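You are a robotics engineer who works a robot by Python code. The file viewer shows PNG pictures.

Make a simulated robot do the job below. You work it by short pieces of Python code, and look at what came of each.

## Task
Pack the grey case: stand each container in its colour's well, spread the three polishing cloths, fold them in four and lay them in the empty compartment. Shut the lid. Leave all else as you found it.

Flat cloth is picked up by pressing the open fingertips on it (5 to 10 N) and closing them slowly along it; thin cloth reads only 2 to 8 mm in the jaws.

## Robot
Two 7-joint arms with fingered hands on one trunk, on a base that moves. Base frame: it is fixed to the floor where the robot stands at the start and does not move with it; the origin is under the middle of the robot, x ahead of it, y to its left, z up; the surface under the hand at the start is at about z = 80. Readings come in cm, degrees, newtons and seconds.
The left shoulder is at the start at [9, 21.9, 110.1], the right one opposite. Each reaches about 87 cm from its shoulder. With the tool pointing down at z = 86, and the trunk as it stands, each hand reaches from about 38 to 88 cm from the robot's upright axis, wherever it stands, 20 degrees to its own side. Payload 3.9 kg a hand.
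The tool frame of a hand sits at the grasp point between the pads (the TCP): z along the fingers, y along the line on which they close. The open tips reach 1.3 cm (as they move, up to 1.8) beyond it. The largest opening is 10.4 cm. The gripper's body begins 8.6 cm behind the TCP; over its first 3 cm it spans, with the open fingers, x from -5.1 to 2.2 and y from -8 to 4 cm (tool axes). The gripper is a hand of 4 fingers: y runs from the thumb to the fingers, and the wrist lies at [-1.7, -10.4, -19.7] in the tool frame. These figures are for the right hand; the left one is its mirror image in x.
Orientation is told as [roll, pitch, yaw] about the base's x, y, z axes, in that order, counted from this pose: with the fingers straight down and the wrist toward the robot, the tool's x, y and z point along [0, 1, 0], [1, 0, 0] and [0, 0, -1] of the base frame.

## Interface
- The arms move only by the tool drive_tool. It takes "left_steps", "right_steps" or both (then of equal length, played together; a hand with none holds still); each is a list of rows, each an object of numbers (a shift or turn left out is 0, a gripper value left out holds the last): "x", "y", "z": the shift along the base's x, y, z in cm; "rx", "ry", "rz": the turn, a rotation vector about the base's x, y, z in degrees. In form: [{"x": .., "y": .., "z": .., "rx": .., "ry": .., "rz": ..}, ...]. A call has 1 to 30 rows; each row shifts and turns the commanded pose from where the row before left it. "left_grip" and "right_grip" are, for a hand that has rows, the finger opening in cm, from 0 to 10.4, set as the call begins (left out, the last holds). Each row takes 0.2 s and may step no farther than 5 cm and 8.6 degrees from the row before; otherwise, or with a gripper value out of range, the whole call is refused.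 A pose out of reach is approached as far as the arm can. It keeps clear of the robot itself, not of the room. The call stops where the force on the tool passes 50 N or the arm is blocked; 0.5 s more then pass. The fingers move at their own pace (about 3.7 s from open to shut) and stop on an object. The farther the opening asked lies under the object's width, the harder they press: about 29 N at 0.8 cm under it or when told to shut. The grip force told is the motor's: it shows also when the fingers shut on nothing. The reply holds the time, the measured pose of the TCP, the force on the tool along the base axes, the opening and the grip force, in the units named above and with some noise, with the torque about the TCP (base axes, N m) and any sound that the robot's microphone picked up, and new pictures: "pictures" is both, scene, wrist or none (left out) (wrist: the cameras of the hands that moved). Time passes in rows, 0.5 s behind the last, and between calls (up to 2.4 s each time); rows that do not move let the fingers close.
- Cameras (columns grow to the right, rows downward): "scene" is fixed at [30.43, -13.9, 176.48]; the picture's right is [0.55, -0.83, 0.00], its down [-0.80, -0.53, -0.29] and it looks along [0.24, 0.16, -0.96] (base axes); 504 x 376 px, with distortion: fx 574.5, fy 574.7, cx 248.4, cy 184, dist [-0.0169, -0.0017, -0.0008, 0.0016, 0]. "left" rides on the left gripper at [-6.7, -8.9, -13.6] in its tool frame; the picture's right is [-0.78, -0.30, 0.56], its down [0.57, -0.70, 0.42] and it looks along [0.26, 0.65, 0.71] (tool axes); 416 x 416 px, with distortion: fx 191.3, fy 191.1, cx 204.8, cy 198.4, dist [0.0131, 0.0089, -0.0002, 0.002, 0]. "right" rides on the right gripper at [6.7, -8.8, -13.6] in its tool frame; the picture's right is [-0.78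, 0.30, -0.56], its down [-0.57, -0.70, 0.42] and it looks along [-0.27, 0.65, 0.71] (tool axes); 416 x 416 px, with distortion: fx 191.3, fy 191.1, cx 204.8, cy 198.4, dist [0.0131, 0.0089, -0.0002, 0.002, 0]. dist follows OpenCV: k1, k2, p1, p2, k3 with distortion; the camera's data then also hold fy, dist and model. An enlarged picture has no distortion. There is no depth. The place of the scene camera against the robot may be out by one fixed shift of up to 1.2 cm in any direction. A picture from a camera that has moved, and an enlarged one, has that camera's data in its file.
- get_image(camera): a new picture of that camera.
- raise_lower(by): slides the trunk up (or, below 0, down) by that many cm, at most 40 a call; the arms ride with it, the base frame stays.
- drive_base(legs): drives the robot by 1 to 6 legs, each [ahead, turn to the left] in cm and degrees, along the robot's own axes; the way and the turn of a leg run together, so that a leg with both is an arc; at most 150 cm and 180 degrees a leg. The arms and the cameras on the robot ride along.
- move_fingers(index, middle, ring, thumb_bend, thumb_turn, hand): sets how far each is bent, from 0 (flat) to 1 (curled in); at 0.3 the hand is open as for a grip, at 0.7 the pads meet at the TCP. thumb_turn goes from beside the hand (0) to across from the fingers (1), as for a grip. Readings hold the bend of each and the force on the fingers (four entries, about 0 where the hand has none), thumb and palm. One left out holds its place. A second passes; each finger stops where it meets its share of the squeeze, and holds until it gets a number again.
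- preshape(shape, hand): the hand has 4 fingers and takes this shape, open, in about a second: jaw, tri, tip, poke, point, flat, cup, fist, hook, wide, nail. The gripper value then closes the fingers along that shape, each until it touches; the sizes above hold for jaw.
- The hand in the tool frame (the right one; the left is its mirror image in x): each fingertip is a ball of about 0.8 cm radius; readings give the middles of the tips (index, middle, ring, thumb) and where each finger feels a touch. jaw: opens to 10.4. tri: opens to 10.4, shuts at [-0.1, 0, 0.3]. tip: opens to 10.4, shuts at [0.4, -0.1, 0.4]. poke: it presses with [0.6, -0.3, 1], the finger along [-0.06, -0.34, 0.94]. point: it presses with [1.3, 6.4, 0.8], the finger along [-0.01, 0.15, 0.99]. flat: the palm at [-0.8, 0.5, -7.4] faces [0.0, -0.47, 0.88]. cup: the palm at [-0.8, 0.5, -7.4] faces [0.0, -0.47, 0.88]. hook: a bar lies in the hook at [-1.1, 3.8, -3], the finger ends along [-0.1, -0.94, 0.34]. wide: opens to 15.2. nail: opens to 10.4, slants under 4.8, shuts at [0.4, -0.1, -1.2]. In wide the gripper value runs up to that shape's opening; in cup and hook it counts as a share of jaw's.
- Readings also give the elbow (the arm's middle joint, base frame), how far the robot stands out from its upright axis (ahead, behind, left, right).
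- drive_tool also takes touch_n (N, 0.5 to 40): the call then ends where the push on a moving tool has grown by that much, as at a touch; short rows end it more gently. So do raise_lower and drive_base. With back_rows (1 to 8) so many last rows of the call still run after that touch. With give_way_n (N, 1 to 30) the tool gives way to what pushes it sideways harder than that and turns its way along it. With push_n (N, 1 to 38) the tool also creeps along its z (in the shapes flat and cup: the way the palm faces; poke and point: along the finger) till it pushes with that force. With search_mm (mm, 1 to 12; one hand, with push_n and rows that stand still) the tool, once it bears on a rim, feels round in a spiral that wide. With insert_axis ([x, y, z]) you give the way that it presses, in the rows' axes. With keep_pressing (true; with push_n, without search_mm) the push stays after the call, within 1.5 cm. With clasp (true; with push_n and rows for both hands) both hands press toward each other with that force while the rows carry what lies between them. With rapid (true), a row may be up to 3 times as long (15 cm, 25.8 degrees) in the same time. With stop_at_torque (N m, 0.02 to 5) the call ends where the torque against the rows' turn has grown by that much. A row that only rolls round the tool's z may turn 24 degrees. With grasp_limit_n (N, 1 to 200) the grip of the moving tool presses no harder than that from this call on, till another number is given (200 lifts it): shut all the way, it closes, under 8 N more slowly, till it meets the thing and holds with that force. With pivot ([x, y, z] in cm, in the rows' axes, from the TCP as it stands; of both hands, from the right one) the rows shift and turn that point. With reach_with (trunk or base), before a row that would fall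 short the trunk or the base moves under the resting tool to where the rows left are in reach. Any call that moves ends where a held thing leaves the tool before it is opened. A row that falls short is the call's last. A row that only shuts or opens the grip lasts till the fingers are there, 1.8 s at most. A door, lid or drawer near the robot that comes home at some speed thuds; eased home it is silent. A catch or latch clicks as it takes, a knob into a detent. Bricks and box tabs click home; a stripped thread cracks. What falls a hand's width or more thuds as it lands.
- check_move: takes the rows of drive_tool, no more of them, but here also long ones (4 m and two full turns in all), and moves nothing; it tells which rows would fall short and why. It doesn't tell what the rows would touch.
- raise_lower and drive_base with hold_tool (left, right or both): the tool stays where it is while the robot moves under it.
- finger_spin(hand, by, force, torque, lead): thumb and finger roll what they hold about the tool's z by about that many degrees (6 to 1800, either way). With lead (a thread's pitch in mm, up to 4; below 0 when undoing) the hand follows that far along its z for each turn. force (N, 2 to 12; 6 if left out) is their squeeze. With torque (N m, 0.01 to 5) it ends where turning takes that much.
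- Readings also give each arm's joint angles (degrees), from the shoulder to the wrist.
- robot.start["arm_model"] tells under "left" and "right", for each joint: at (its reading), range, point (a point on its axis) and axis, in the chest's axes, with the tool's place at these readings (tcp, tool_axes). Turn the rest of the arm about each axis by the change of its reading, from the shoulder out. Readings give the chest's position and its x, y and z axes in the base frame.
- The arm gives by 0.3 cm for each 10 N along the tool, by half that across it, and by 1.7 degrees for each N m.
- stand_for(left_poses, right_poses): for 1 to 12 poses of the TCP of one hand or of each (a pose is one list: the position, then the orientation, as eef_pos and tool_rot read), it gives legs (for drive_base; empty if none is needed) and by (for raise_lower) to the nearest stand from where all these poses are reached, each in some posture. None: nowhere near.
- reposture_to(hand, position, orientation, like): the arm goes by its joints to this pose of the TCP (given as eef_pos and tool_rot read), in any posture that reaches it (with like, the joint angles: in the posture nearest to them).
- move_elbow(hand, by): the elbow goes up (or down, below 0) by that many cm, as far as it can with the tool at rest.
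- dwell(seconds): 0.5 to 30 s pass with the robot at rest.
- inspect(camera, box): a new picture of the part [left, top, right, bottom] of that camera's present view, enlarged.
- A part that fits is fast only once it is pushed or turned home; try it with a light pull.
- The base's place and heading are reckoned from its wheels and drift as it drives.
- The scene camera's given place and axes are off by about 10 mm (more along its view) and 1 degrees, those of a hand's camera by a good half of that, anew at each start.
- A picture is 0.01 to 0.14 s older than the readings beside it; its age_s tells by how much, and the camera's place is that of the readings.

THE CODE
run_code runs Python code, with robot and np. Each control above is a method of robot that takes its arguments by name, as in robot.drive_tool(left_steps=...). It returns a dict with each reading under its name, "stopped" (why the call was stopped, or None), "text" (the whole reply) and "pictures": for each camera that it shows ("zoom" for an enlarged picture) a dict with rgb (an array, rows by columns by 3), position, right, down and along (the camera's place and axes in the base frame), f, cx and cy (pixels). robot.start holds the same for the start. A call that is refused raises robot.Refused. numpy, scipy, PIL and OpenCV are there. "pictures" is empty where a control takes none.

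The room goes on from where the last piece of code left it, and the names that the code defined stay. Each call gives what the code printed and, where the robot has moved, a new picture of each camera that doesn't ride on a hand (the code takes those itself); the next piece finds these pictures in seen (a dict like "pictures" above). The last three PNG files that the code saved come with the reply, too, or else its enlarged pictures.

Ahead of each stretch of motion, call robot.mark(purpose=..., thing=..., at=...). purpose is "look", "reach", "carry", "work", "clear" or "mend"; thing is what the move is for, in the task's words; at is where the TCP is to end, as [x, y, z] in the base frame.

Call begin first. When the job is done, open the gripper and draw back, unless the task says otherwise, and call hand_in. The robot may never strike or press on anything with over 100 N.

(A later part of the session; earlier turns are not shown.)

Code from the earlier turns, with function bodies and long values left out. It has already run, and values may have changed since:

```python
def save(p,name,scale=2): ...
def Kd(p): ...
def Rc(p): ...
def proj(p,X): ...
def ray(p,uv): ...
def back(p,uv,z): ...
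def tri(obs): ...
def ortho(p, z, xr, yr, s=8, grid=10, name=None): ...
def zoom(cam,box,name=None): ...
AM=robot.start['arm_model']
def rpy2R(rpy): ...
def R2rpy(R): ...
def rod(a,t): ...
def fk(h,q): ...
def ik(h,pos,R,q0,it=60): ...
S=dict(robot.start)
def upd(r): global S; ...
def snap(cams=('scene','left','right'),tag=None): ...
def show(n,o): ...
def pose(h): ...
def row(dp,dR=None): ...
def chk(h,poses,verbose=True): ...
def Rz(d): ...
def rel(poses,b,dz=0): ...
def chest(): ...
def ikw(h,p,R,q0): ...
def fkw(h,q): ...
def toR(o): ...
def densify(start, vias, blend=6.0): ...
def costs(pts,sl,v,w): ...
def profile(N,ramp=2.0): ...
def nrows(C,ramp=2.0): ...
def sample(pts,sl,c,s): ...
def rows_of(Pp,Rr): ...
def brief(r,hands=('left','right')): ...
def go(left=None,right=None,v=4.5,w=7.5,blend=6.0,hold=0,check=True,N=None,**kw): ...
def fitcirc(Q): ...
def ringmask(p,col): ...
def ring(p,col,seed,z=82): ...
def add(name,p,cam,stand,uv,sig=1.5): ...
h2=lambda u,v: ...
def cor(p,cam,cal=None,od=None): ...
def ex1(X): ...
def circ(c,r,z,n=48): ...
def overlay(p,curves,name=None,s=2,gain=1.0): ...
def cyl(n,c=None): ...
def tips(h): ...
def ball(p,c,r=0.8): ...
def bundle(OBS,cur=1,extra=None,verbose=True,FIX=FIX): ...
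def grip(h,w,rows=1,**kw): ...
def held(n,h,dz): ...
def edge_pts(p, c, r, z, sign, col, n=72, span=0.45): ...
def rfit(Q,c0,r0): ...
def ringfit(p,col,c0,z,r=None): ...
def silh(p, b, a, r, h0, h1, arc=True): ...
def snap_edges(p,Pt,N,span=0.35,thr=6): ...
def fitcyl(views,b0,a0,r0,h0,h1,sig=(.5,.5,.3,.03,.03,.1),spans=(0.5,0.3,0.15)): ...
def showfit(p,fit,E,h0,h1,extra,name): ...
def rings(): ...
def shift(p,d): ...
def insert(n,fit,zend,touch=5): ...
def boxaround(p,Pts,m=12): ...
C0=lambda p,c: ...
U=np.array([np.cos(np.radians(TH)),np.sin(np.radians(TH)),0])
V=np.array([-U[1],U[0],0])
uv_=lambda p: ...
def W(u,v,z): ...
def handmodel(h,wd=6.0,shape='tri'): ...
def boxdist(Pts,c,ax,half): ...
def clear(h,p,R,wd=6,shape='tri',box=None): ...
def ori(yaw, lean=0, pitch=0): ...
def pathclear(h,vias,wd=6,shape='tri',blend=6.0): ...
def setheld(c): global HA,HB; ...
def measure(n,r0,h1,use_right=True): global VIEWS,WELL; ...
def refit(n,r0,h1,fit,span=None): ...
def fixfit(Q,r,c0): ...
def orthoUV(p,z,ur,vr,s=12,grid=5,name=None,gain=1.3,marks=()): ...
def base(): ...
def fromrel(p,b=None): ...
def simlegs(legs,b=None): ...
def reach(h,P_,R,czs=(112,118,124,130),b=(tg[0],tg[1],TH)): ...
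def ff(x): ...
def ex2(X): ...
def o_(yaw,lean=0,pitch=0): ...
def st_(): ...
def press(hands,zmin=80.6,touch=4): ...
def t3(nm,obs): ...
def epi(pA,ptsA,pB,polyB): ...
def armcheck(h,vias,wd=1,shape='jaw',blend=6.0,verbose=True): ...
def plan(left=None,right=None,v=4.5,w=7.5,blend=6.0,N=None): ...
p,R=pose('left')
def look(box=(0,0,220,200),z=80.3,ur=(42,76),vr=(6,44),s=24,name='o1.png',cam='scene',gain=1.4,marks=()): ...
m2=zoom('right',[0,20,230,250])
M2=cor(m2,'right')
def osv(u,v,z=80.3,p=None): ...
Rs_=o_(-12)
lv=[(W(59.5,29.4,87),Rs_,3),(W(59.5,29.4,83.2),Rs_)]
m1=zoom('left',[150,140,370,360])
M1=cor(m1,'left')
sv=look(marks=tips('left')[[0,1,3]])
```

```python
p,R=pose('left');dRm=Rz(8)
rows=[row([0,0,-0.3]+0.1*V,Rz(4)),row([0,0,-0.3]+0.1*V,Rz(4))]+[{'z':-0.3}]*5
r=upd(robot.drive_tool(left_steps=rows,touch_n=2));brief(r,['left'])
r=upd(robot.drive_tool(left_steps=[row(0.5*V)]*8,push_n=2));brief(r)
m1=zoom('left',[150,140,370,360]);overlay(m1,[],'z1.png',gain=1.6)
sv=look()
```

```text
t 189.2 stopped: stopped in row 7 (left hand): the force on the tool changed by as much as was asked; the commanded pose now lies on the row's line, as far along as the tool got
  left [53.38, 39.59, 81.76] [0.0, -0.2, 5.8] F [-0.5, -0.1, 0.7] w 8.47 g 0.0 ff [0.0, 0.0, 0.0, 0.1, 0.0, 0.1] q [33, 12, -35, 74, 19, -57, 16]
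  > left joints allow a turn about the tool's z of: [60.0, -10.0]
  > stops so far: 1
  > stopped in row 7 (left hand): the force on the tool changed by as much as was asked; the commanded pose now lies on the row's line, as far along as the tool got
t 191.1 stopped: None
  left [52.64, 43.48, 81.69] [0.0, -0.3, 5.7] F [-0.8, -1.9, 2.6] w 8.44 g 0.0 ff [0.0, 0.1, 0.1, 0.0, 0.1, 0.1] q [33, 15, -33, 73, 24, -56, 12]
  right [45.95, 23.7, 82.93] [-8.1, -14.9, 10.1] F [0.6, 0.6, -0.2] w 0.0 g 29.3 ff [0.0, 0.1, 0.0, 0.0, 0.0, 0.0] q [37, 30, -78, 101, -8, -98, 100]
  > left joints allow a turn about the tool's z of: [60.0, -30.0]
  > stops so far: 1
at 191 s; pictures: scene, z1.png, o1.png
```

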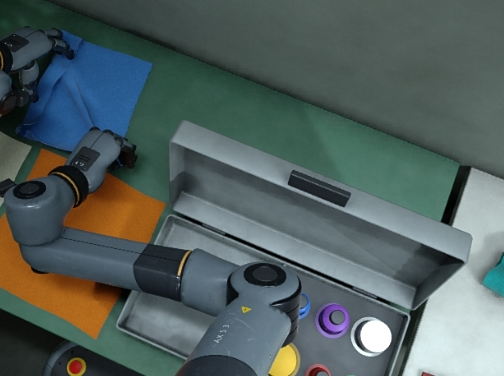

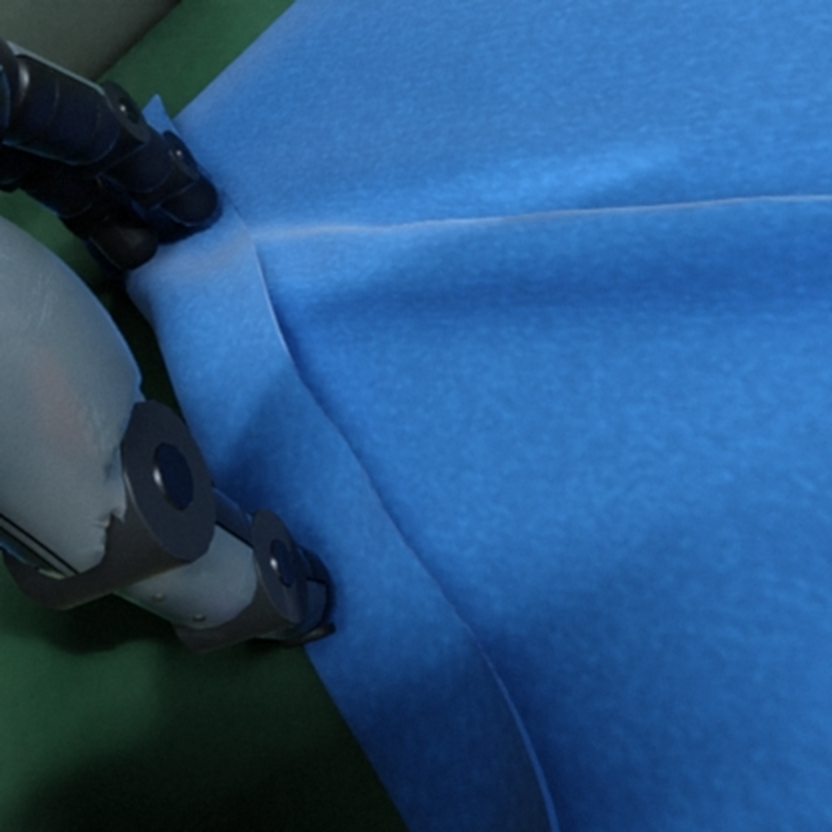

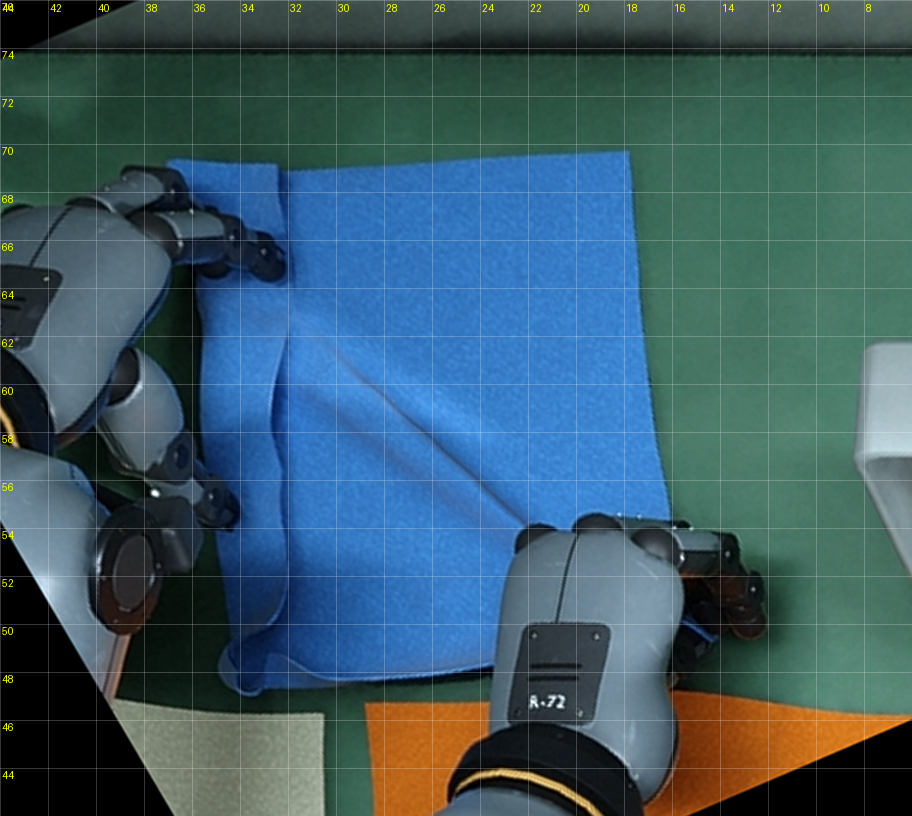

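```python
r=upd(robot.drive_tool(left_steps=[row(0.5*V+0.1*U)]*8,push_n=2));brief(r)
m1=zoom('left',[150,140,370,360]);overlay(m1,[],'z1.png',gain=1.6)
sv=look(vr=(6,48),s=22)
```

```text
t 193.4 stopped: None
  left [52.77, 47.57, 81.71] [0.0, -0.4, 5.6] F [-0.8, -2.3, 2.3] w 8.47 g 0.0 ff [0.1, 0.1, 0.1, 0.0, 0.0, 0.0] q [36, 18, -31, 68, 29, -54, 6]
  right [45.97, 23.7, 82.94] [-8.1, -14.9, 10.1] F [0.8, 1.1, -0.3] w 0.0 g 28.5 ff [0.0, 0.0, 0.0, 0.1, 0.0, 0.0] q [37, 30, -78, 101, -8, -98, 100]
  > left joints allow a turn about the tool's z of: [50.0, -90.0]
  > stops so far: 1
at 193 s; pictures: scene, z1.png, o1.png
```

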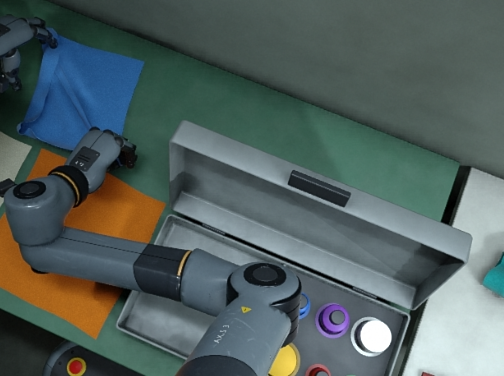

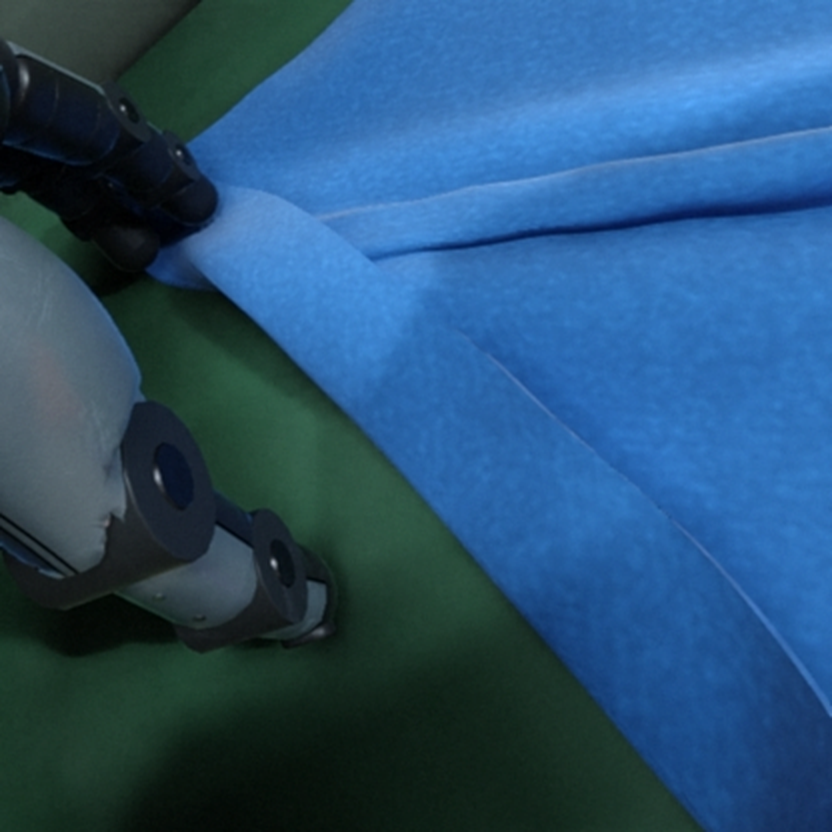

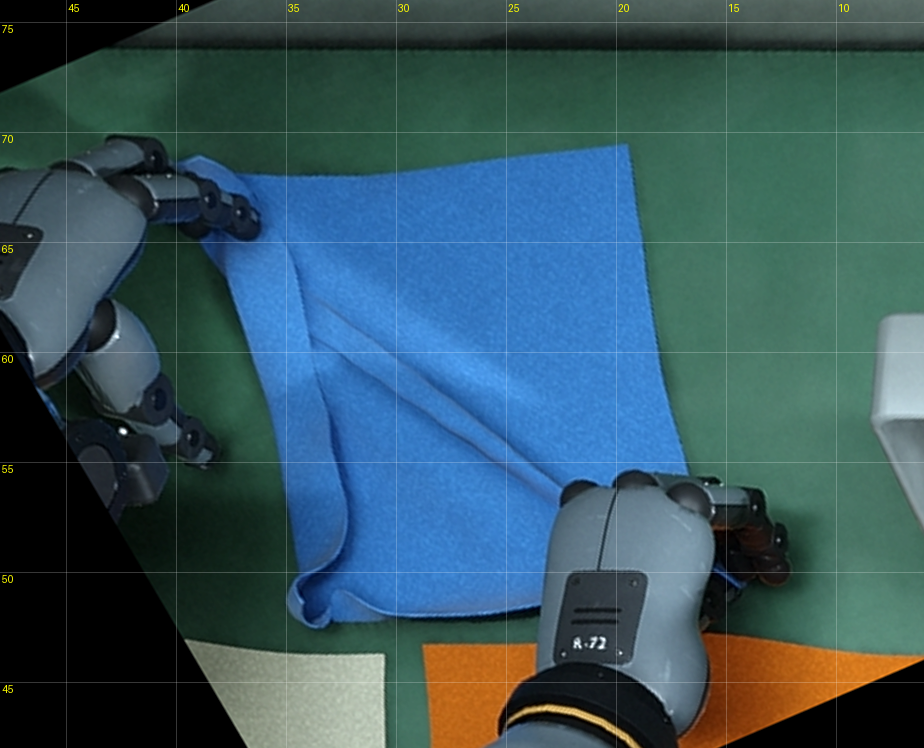

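```python
r=upd(robot.drive_tool(left_steps=[row(0.5*V+0.25*U)]*6,push_n=2));brief(r,['left'])
p,R=pose('left')
go(left=[(p+1*V+[0,0,4],R,2),(W(56,41,90),o_(0))],v=3);st_()
m1=zoom('left',[190,120,416,346]);overlay(m1,[],'z1.png',gain=1.6)
m2=zoom('right',[0,10,230,240]);overlay(m2,[],'z2.png',gain=1.6)
sv=look(vr=(6,48),s=22)
```

```text
t 194.9 stopped: None
  left [53.71, 50.82, 81.66] [0.0, -0.2, 5.7] F [-1.2, -1.7, 2.1] w 8.47 g 0.2 ff [0.0, 0.1, 0.1, 0.0, 0.1, 0.1] q [41, 18, -30, 60, 34, -52, 2]
  > left joints allow a turn about the tool's z of: [30.0, -80.0]
  > stops so far: 1
t 196.6 stopped: None
  left [47.79, 50.29, 89.95] [-0.1, 0.1, 10.4] F [-0.4, 0.0, -0.1] w 8.47 g 0.0 ff [0.0, 0.1, 0.0, 0.0, 0.0, 0.0] q [30, 25, -24, 89, 29, -69, 12]
  > left joints allow a turn about the tool's z of: [80.0, -120.0]
  > stops so far: 1
L [55.94 41.03 89.95] elbow [ 11.24  41.65 102.3 ] | R [49.45 15.24 82.91] elbow [ 34.42 -18.19 103.2 ] chest 123.5
at 197 s; pictures: scene, z1.png, z2.png, o1.png
```

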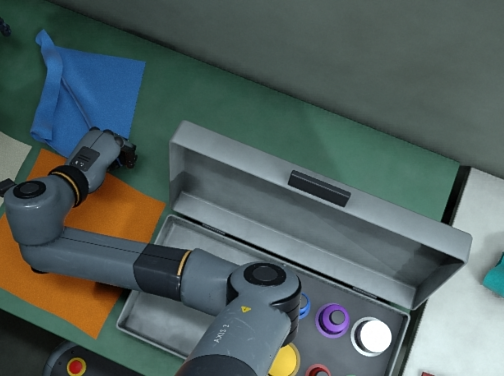

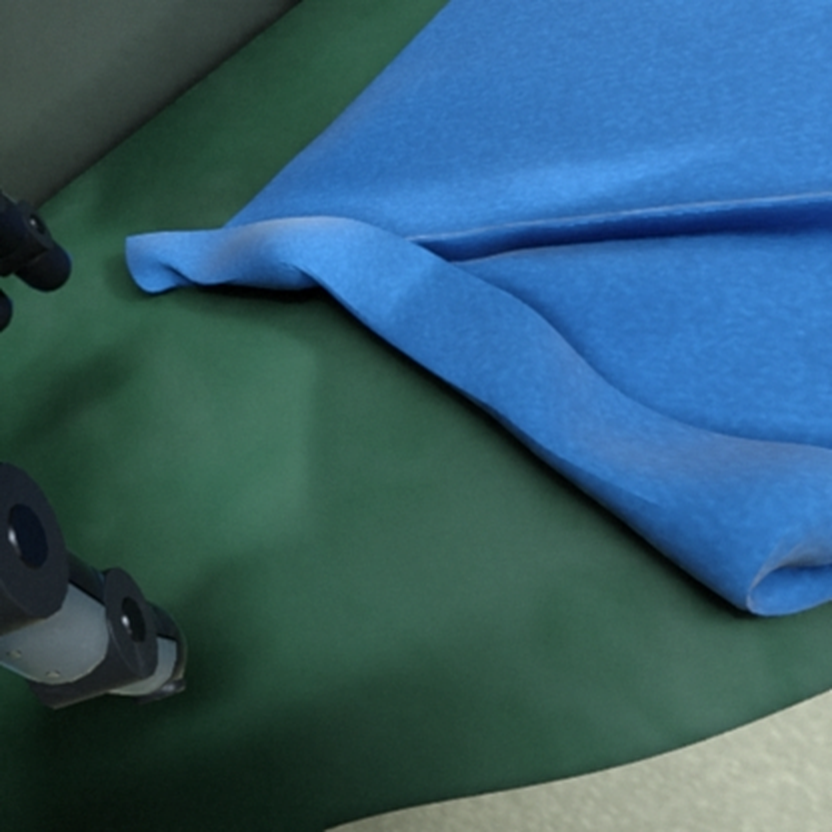

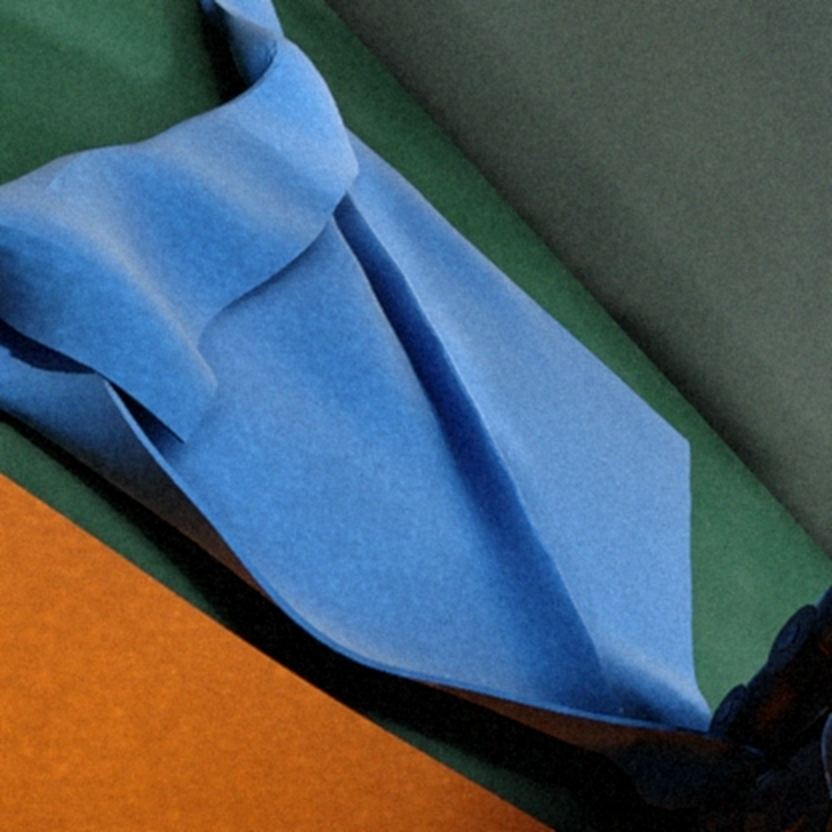

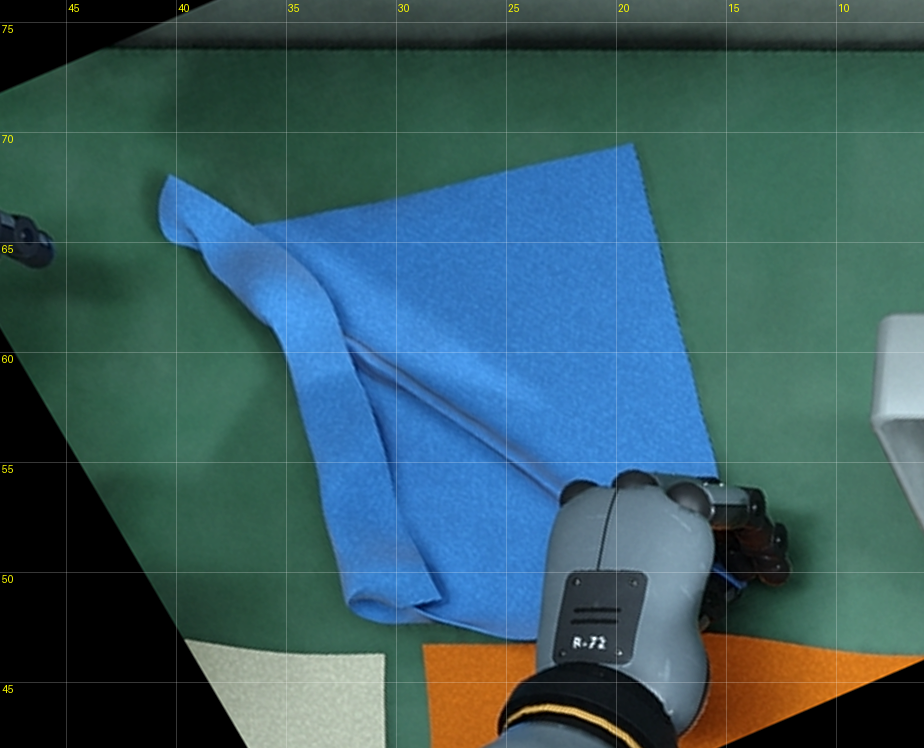

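```python
rv=[(W(52,16.5,90),o_(0,8,15),4),(W(57,21,102),o_(0,8,15),5),(W(57,21,118),o_(0,0,20))]
lv=[(W(53,42,93),o_(-5),4),(W(50,41,97),o_(-15,0,10),5),(W(48,40,100),o_(-25,0,20))]
a=armcheck('right',rv);b=armcheck('left',lv,8.5,'tri')
if a['lid_arm'][0]>2 and b['side_elbow'][0]>2 and b['side_hand'][0]>2:
    robot.mark(purpose='mend',thing='blue polishing cloth',at=rv[-1][0].tolist())
    go(left=lv,right=rv,v=2.8,hold=3,left_grip=4.2);st_()
    P9=snap();overlay(P9['left'],[],'left.png',gain=1.6);overlay(P9['right'],[],'right.png',gain=1.6)
```

```text
right {'lid_arm': (4.5, [56.0, 20.0, 102.0]), 'table': (1.4, [49.0, 15.0, 83.0])} ikerr 0.03 q [68, 32, -54, 110, 19, -112, 83] elbow [ 43. -12. 118.]
left {'side_hand': (4.5, [48.0, 40.0, 100.0]), 'side_elbow': (6.6, [48.0, 40.0, 100.0])} ikerr 0.03 q [14, 35, -7, 117, 59, -65, -16] elbow [  1.  45. 101.]
t 200.3 stopped: None
  left [40.21, 47.93, 100.0] [0.1, -20.1, -14.5] F [-0.4, 0.1, -0.4] w 4.07 g 0.0 ff [0.0, 0.0, 0.0, 0.0, 0.0, 0.0] q [14, 36, -7, 117, 59, -65, -16]
  right [52.37, 30.74, 117.98] [-0.1, -19.9, 10.0] F [0.2, 0.0, -0.3] w 0.0 g 28.9 ff [0.0, 0.0, 0.0, 0.0, 0.0, 0.1] q [64, 27, -49, 108, 12, -114, 77]
  > left joints allow a turn about the tool's z of: [180.0, -130.0]
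  > right joints allow a turn about the tool's z of: [0.0, -250.0]
  > stops so far: 1
L [ 48.06  40.05 100.  ] elbow [  1.46  44.83 101.18] | R [ 56.99  20.98 117.98] elbow [ 41.97 -10.7  115.29] chest 123.5
at 201 s; pictures: scene, left.png, right.png
```

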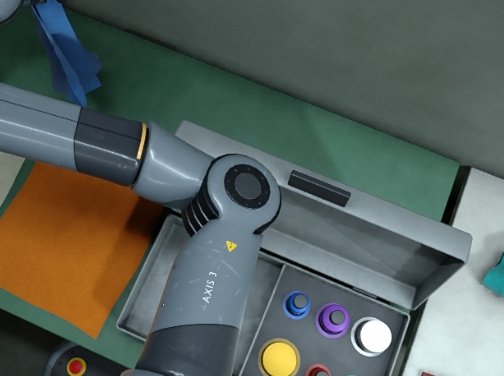

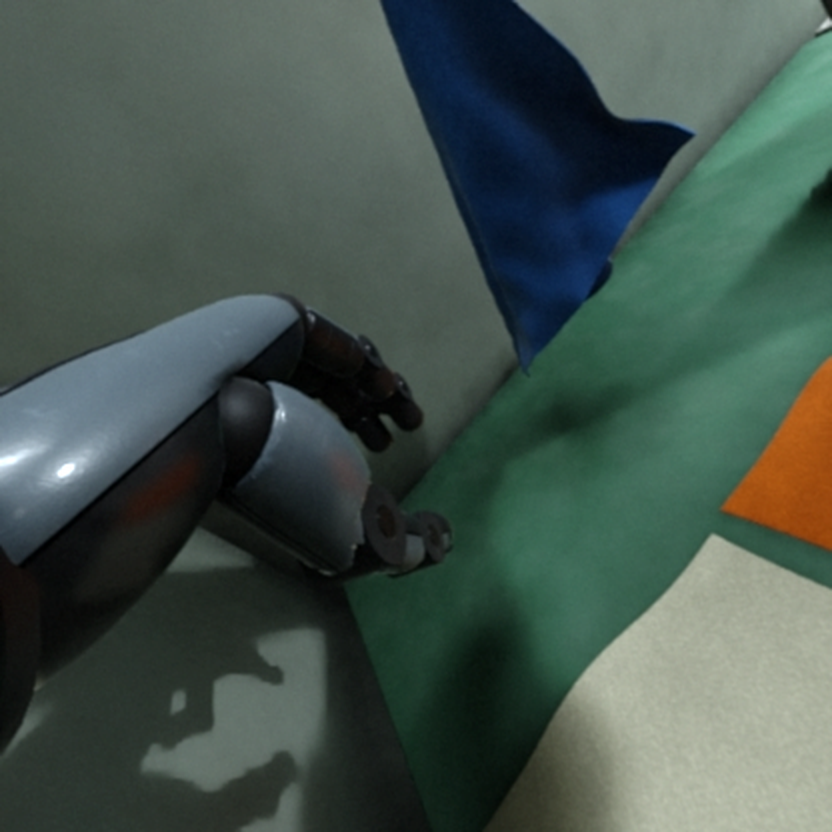

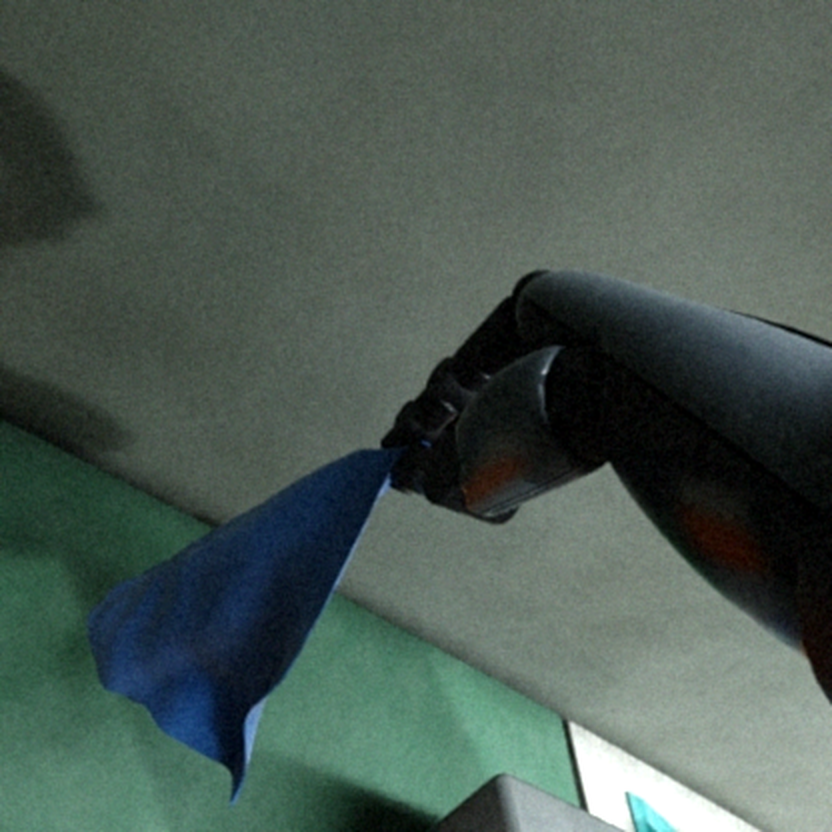

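```python
m1=zoom('left',[180,0,380,200]);m2=zoom('right',[20,206,230,416]);m3=zoom('scene',[10,0,160,112])
overlay(m1,[],'z1.png',gain=2.5);overlay(m2,[],'z2.png',gain=2.2);overlay(m3,[],'z3.png',gain=1.8)
M1=cor(m1,'left');M2=cor(m2,'right');M3=cor(m3,'scene')
```

```text
at 203 s; pictures: z1.png, z2.png, z3.png
```

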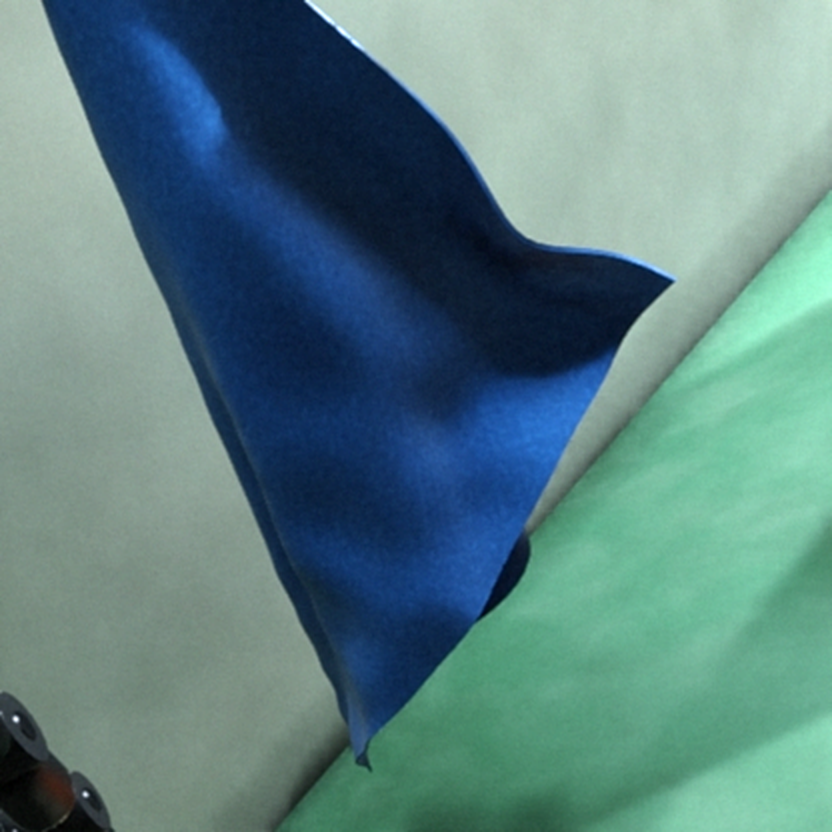

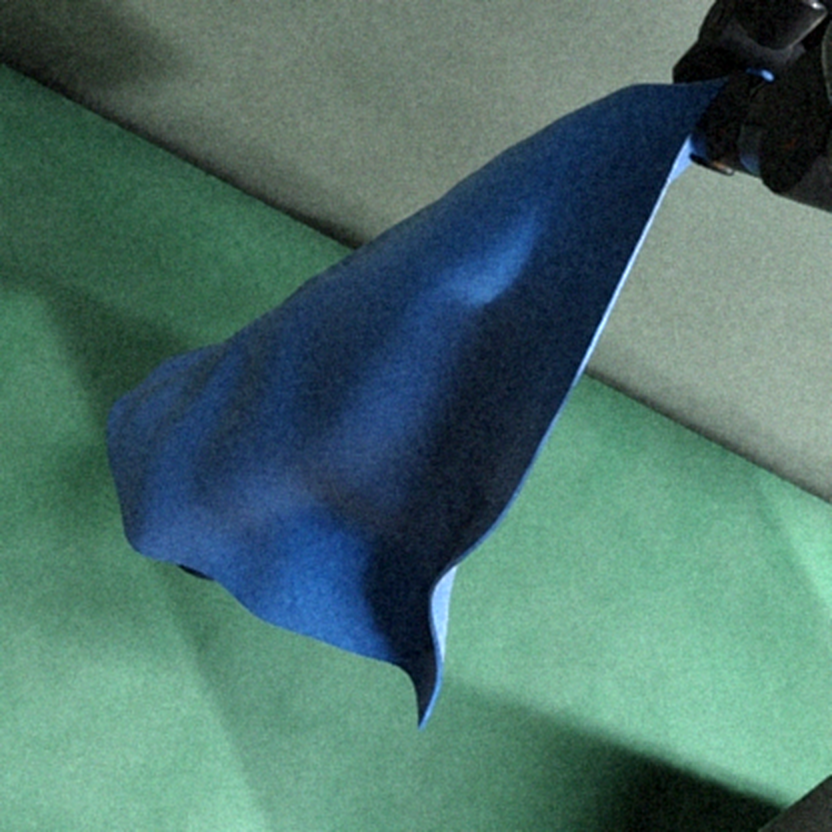

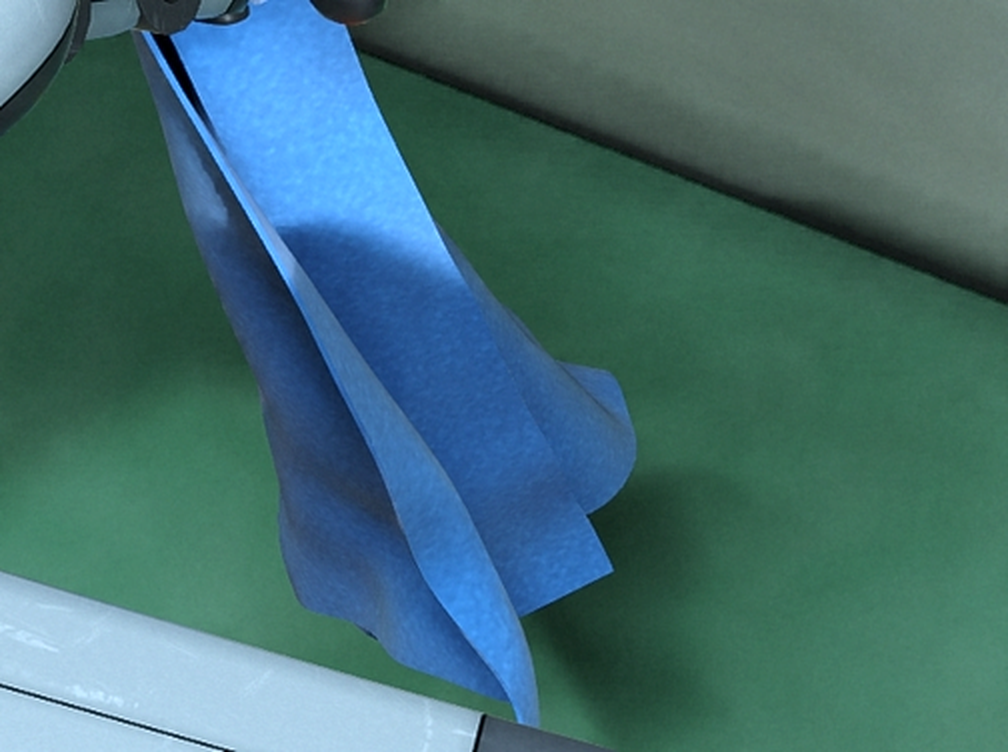

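```python
Ac=t3('A',[(M1,h2(677,280)),(M2,h2(421,729))])
print('side edge');ea=epi(M1,[(650,265),(610,253),(560,248),(525,238),(490,190),(440,120),(350,40)],M2,[(421,729),(437,700),(441,660),(432,610),(440,578),(480,540),(520,480),(580,370),(670,180)])
print('lower edge');eb=epi(M1,[(655,300),(630,330),(605,375),(570,440),(530,515)],M2,[(421,729),(416,700),(402,668),(350,650),(270,622),(215,580),(135,550)])
```

```text
A [50.21 16.21 99.77] [0.17 0.17]
side edge
    (650, 265) [ 50.2   16.65 100.63] 0.0
    (610, 253) [ 50.86  16.88 101.41] 0.0
    (560, 248) [ 51.43  17.66 102.32] 0.0
    (525, 238) [ 51.65  18.34 103.15] 0.01
    (490, 190) [ 51.43  18.99 104.77] 0.0
    (440, 120) [ 51.35  19.62 106.84] 0.0
    (350, 40) [ 52.64  19.64 109.4 ] 0.0
lower edge
    (655, 300) [50.57 16.39 99.59] 0.01
    (630, 330) [51.19 16.75 99.17] 0.0
    (605, 375) [51.67 17.58 98.51] 0.0
    (570, 440) [51.82 19.42 97.82] 0.0
    (530, 515) [52.22 21.39 96.85] 0.0
at 203 s; pictures: none, as the robot has not moved
```

```python
pR0,RR0=pose('right')
dA=Ac-pR0;bis0=45.0   # flap's inward direction, degrees from U
def margin(h,q):
    rg=np.array(AM[h]['range']);return np.minimum(q-rg[:,0],rg[:,1]-q).min()
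def segd(a,b,c,d):
    A_=np.linspace(a,b,12);B_=np.linspace(c,d,12);return np.linalg.norm(A_[:,None]-B_[None],axis=2).min()
res=[]
for u in (48,52,56):
  for v in (24,30,36):
    for yaw in (0,-15,-30):
        pr=W(u,v,118);Rr=Rz(yaw)@RR0
        qr,er,Jr=ikw('right',pr,Rr,[75,45,-60,100,30,-100,70])
        if er>0.2: continue
        A_=pr+Rz(yaw)@dA;b=bis0+yaw
        g=A_+2.2*(np.cos(np.radians(b))*U+np.sin(np.radians(b))*V)+[0,0,0.7]
        for mis in (15,):
            Rl=o_(b-mis+90,75)
            ql,el,Jl=ikw('left',g,Rl,[10,20,-20,100,-20,-80,120])
            if el>0.2: continue
            res.append((u,v,yaw,np.round(qr).astype(int).tolist(),np.round(ql).astype(int).tolist(),round(segd(Jr[3],Jr[5],Jl[3],Jl[5])),uv_(Jl[3]).round().tolist(),uv_(Jl[5]).round().tolist()))
for r_ in res: print(r_)
print(o_(90,75).T@U,o_(90,75).T@V,o_(90,75)[2])
```

```text
(48, 24, 0, [99, 40, -79, 121, 52, -109, 115], [6, -8, -56, 89, -80, -107, 165], 30, [4.0, 22.0, 96.0], [31.0, 2.0, 104.0])
(48, 24, -15, [115, 35, -90, 113, 71, -109, 131], [-2, 2, -57, 104, -78, -91, 160], 33, [-1.0, 26.0, 94.0], [26.0, 7.0, 104.0])
(48, 24, -30, [123, 27, -96, 102, 86, -111, 140], [-10, 12, -53, 116, -74, -72, 156], 34, [-7.0, 29.0, 95.0], [22.0, 13.0, 104.0])
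(48, 30, 0, [99, 28, -78, 107, 49, -110, 112], [4, -2, -51, 96, -78, -102, 163], 29, [3.0, 25.0, 95.0], [31.0, 8.0, 104.0])
(48, 30, -15, [113, 23, -88, 98, 68, -110, 126], [-5, 8, -50, 110, -75, -85, 158], 32, [-3.0, 28.0, 94.0], [26.0, 13.0, 104.0])
(48, 30, -30, [122, 15, -96, 86, 85, -111, 135], [-13, 16, -44, 120, -69, -64, 154], 34, [-9.0, 30.0, 95.0], [22.0, 19.0, 104.0])
(48, 36, 0, [96, 15, -73, 90, 41, -110, 105], [2, 3, -45, 102, -75, -96, 161], 27, [1.0, 27.0, 95.0], [31.0, 14.0, 104.0])
(48, 36, -15, [119, 11, -93, 80, 73, -104, 123], [-7, 12, -42, 114, -70, -78, 157], 32, [-5.0, 30.0, 95.0], [26.0, 19.0, 104.0])
(48, 36, -30, [121, 1, -95, 63, 82, -111, 126], [-15, 19, -35, 122, -62, -56, 152], 32, [-10.0, 31.0, 96.0], [22.0, 25.0, 104.0])
(52, 24, 0, [87, 37, -70, 115, 39, -111, 103], [13, -11, -53, 81, -76, -107, 167], 26, [8.0, 21.0, 97.0], [35.0, 2.0, 104.0])
(52, 24, -15, [113, 36, -92, 108, 67, -106, 126], [5, 0, -54, 97, -74, -91, 161], 33, [3.0, 25.0, 95.0], [30.0, 7.0, 104.0])
(52, 24, -30, [120, 28, -97, 98, 81, -109, 135], [-2, 9, -51, 110, -70, -73, 155], 34, [-3.0, 29.0, 95.0], [26.0, 13.0, 104.0])
(52, 30, 0, [86, 24, -68, 100, 33, -112, 98], [11, -5, -48, 88, -74, -102, 164], 24, [6.0, 24.0, 96.0], [35.0, 8.0, 104.0])
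(52, 30, -15, [107, 23, -85, 93, 60, -110, 120], [2, 5, -48, 103, -72, -85, 159], 31, [1.0, 28.0, 95.0], [30.0, 13.0, 104.0])
(52, 30, -30, [118, 16, -95, 80, 78, -111, 129], [-5, 13, -43, 114, -65, -65, 153], 33, [-5.0, 31.0, 95.0], [26.0, 19.0, 104.0])
(52, 36, 0, [87, 11, -65, 83, 27, -109, 93], [9, 1, -43, 94, -72, -96, 162], 23, [5.0, 27.0, 95.0], [35.0, 14.0, 104.0])
(52, 36, -15, [108, 10, -84, 74, 57, -108, 114], [0, 10, -41, 107, -68, -79, 157], 29, [-1.0, 30.0, 95.0], [30.0, 19.0, 104.0])
(52, 36, -30, [116, -1, -93, 55, 73, -110, 119], [-7, 17, -35, 116, -60, -58, 151], 30, [-6.0, 32.0, 95.0], [26.0, 25.0, 104.0])
(56, 24, 0, [76, 32, -60, 107, 26, -111, 90], [20, -15, -48, 72, -74, -104, 169], 21, [11.0, 21.0, 98.0], [39.0, 2.0, 104.0])
(56, 24, -15, [104, 36, -86, 102, 57, -107, 118], [12, -3, -52, 90, -71, -91, 162], 31, [6.0, 25.0, 96.0], [34.0, 7.0, 104.0])
(56, 24, -30, [117, 28, -98, 92, 76, -107, 129], [4, 7, -49, 103, -66, -73, 156], 33, [1.0, 29.0, 95.0], [30.0, 13.0, 104.0])
(56, 30, 0, [82, 22, -63, 93, 26, -108, 90], [18, -7, -46, 80, -71, -101, 166], 22, [10.0, 24.0, 97.0], [39.0, 8.0, 104.0])
(56, 30, -15, [100, 22, -81, 86, 50, -110, 112], [9, 3, -46, 96, -68, -85, 160], 29, [4.0, 28.0, 95.0], [34.0, 13.0, 104.0])
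(56, 30, -30, [113, 15, -93, 73, 71, -110, 123], [2, 11, -42, 107, -62, -66, 153], 31, [-1.0, 31.0, 95.0], [30.0, 19.0, 104.0])
(56, 36, 0, [88, 12, -65, 77, 27, -104, 90], [16, -1, -41, 85, -69, -95, 164], 23, [8.0, 27.0, 96.0], [39.0, 14.0, 104.0])
(56, 36, -15, [94, 4, -68, 63, 31, -110, 99], [7, 8, -40, 100, -65, -79, 158], 25, [3.0, 30.0, 95.0], [34.0, 19.0, 104.0])
(56, 36, -30, [111, -4, -90, 43, 64, -107, 111], [0, 15, -35, 109, -57, -59, 151], 28, [-2.0, 33.0, 95.0], [30.0, 25.0, 104.0])
[-2.58819045e-01  1.13755869e-16  9.65925826e-01] [ 1.80619145e-17  1.00000000e+00 -8.41360698e-17] [-0.96592583  0.         -0.25881905]
at 203 s; pictures: none, as the robot has not moved
```

```python
rv=[(W(59,23,118),o_(-12,12,48))];lv=[(W(44,38,98),o_(15,20,10))]
a=armcheck('right',rv);b=armcheck('left',lv,4,'tri')
qr,_,Jr=ikw('right',*rv[0],S['right_joint angles']);ql,_,Jl=ikw('left',*lv[0],S['left_joint angles']);print(segd(Jr[3],Jr[5],Jl[3],Jl[5]),uv_(Jr[5]),uv_(Jl[5]))
print(robot.check_move(**plan(None,rv))['text'])
```

```text
right {} ikerr 0.02 q [114, 26, -110, 98, 50, -112, 123] elbow [ 39.  -3. 137.]
left {'side_hand': (4.5, [48.0, 40.0, 100.0]), 'side_elbow': (6.6, [48.0, 40.0, 100.0])} ikerr 0.0 q [4, 25, -10, 127, 29, -72, 26] elbow [-2. 39. 97.]
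18.50587132443083 [ 38.43  29.86 123.34] [ 28.92  42.55 113.81]
every row is in reach
right fingertips at the last pose, as now bent (base frame): [[54.6, 33.6, 117.9], [54.3, 31.9, 118.0], [53.6, 30.2, 118.5], [53.7, 32.8, 117.5]]
at 203 s; pictures: scene
```

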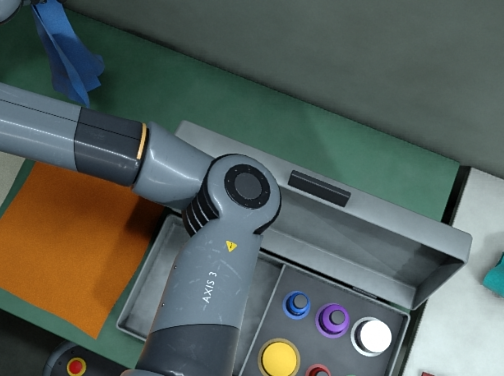

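```python
robot.mark(purpose='reach',thing='blue polishing cloth',at=W(50,24,100).tolist())
lv=[(W(44,36,97),o_(25,30,10))]
go(left=lv,right=rv,v=2.5,w=5.5,hold=3);st_()
P9=snap();overlay(P9['left'],[],'left.png',gain=1.8);overlay(P9['right'],[],'right.png',gain=1.8)
m3=zoom('scene',[0,0,160,120]);overlay(m3,[],'z3.png',gain=1.8)
```

```text
t 206.3 stopped: None
  left [36.88, 43.16, 96.95] [-30.0, -10.0, 34.9] F [-0.5, -0.2, -0.3] w 4.07 g 0.1 ff [0.1, 0.1, 0.0, 0.1, 0.1, 0.0] q [-2, 16, -10, 129, 22, -68, 33]
  right [54.04, 33.07, 118.01] [-12.4, -48.1, -1.0] F [0.3, 0.0, -0.5] w 0.0 g 29.1 ff [0.0, 0.0, 0.0, 0.0, 0.1, 0.1] q [110, 26, -106, 96, 44, -115, 120]
  > left joints allow a turn about the tool's z of: [190.0, -40.0]
  > right joints allow a turn about the tool's z of: [40.0, -210.0]
  > stops so far: 1
L [43.94 35.95 96.95] elbow [-3.25 33.89 95.5 ] | R [ 59.04  22.98 118.01] elbow [ 40.07  -3.25 135.4 ] chest 123.6
at 208 s; pictures: scene, left.png, right.png, z3.png
```

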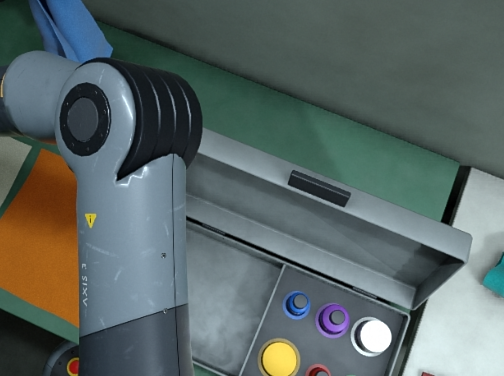

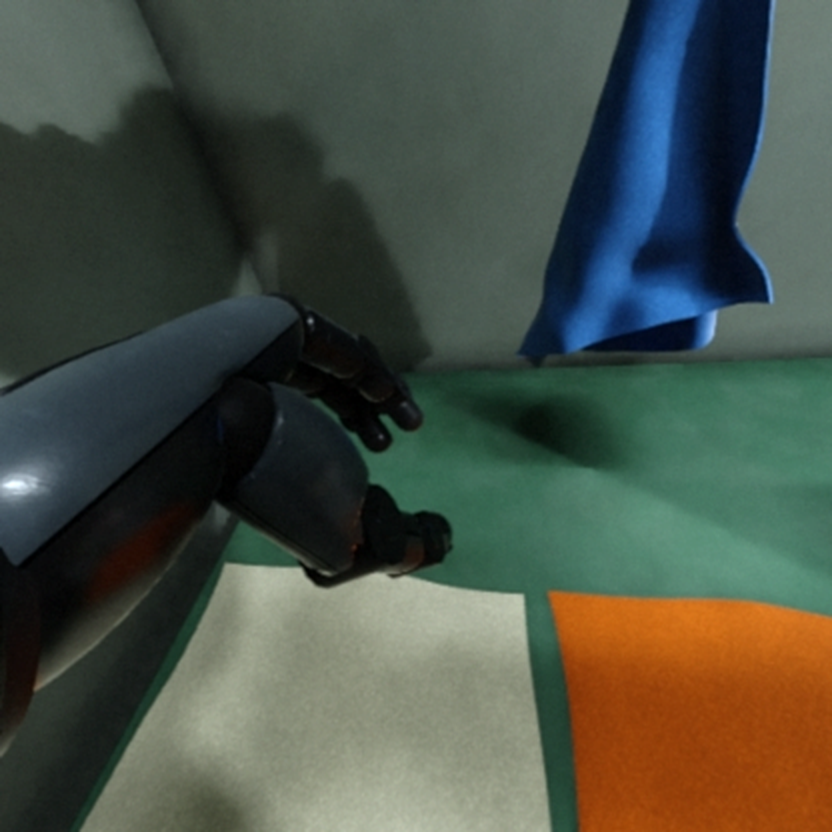

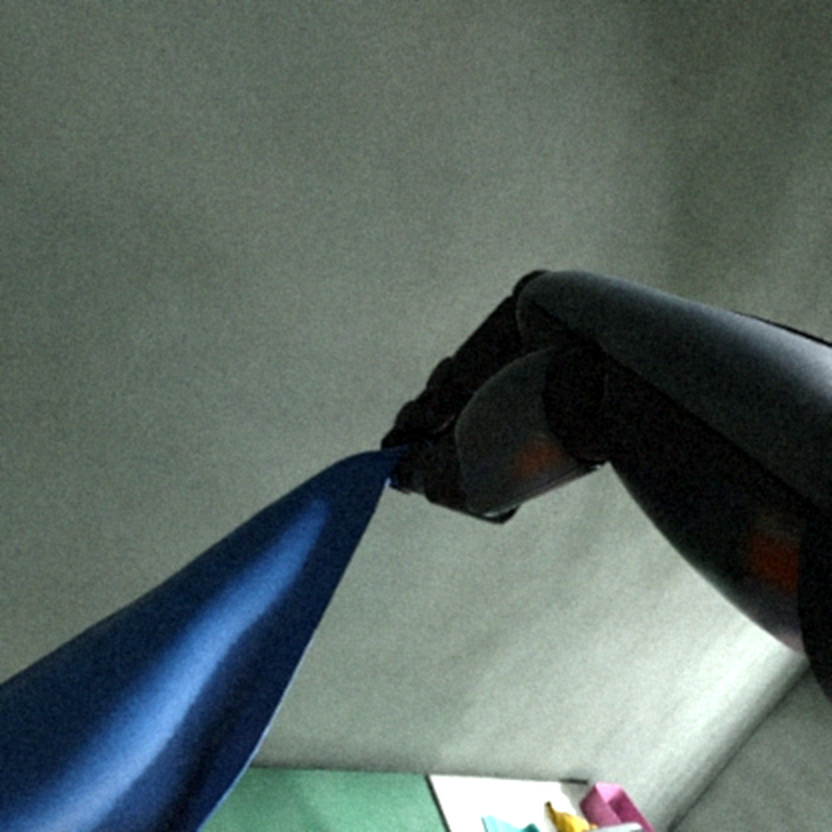

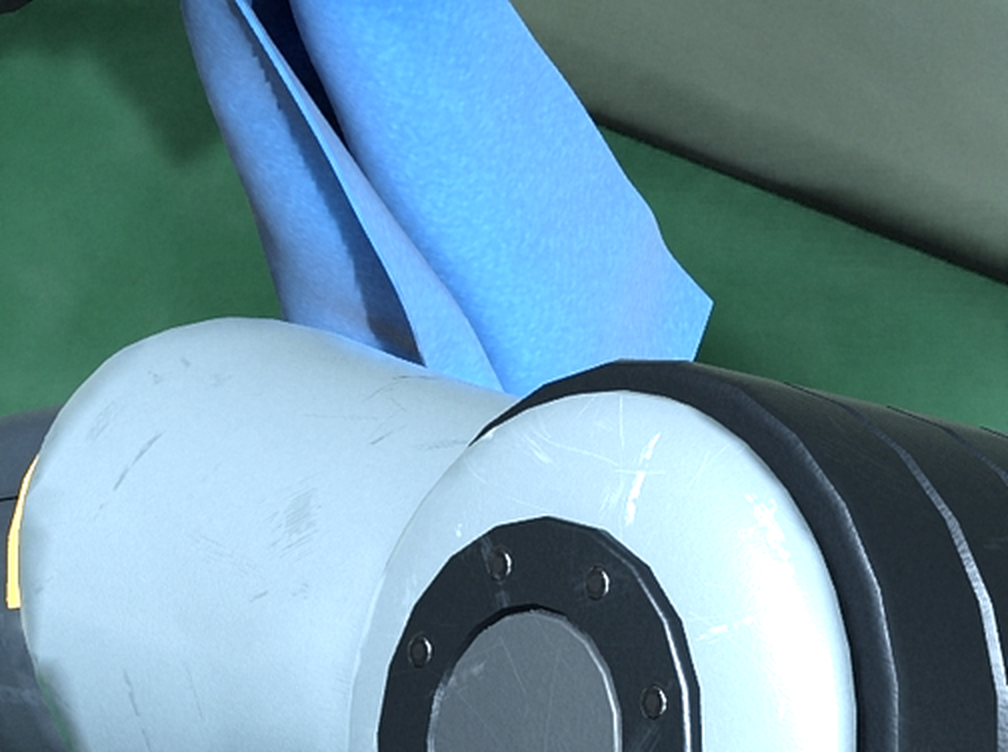

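```python
n1=zoom('left',[256,40,416,200]);N1=cor(n1,'left');overlay(n1,[],'z1.png',gain=2.3)
L9=cor(P9['left'],'left');v_=ray(L9,h2(773,303))[0];o=L9['position'];pr=pose('right')[0]
for t in (22,25,28,31,34): print(t,uv_(o+t*v_),np.linalg.norm(o+t*v_-pr).round(1))
lv=[(W(45,24,100),o_(85,68))]
b=armcheck('left',lv,4,'tri');print(robot.check_move(**plan(lv))['text'])
```

```text
22 [ 49.95  21.04 101.12] 19.3
25 [52.22 19.54 99.86] 19.7
28 [54.5  18.05 98.59] 20.5
31 [56.77 16.56 97.33] 21.8
34 [59.05 15.06 96.07] 23.3
left {} ikerr 0.01 q [-32, -20, -40, 114, -80, -37, 125] elbow [-8. 11. 99.]
every row is in reach
left fingertips at the last pose, as now bent (base frame): [[40.5, 34.5, 100.7], [39.7, 34.5, 98.9], [34.0, 30.4, 99.3], [40.6, 28.8, 99.9]]
at 209 s; pictures: scene, z1.png
```

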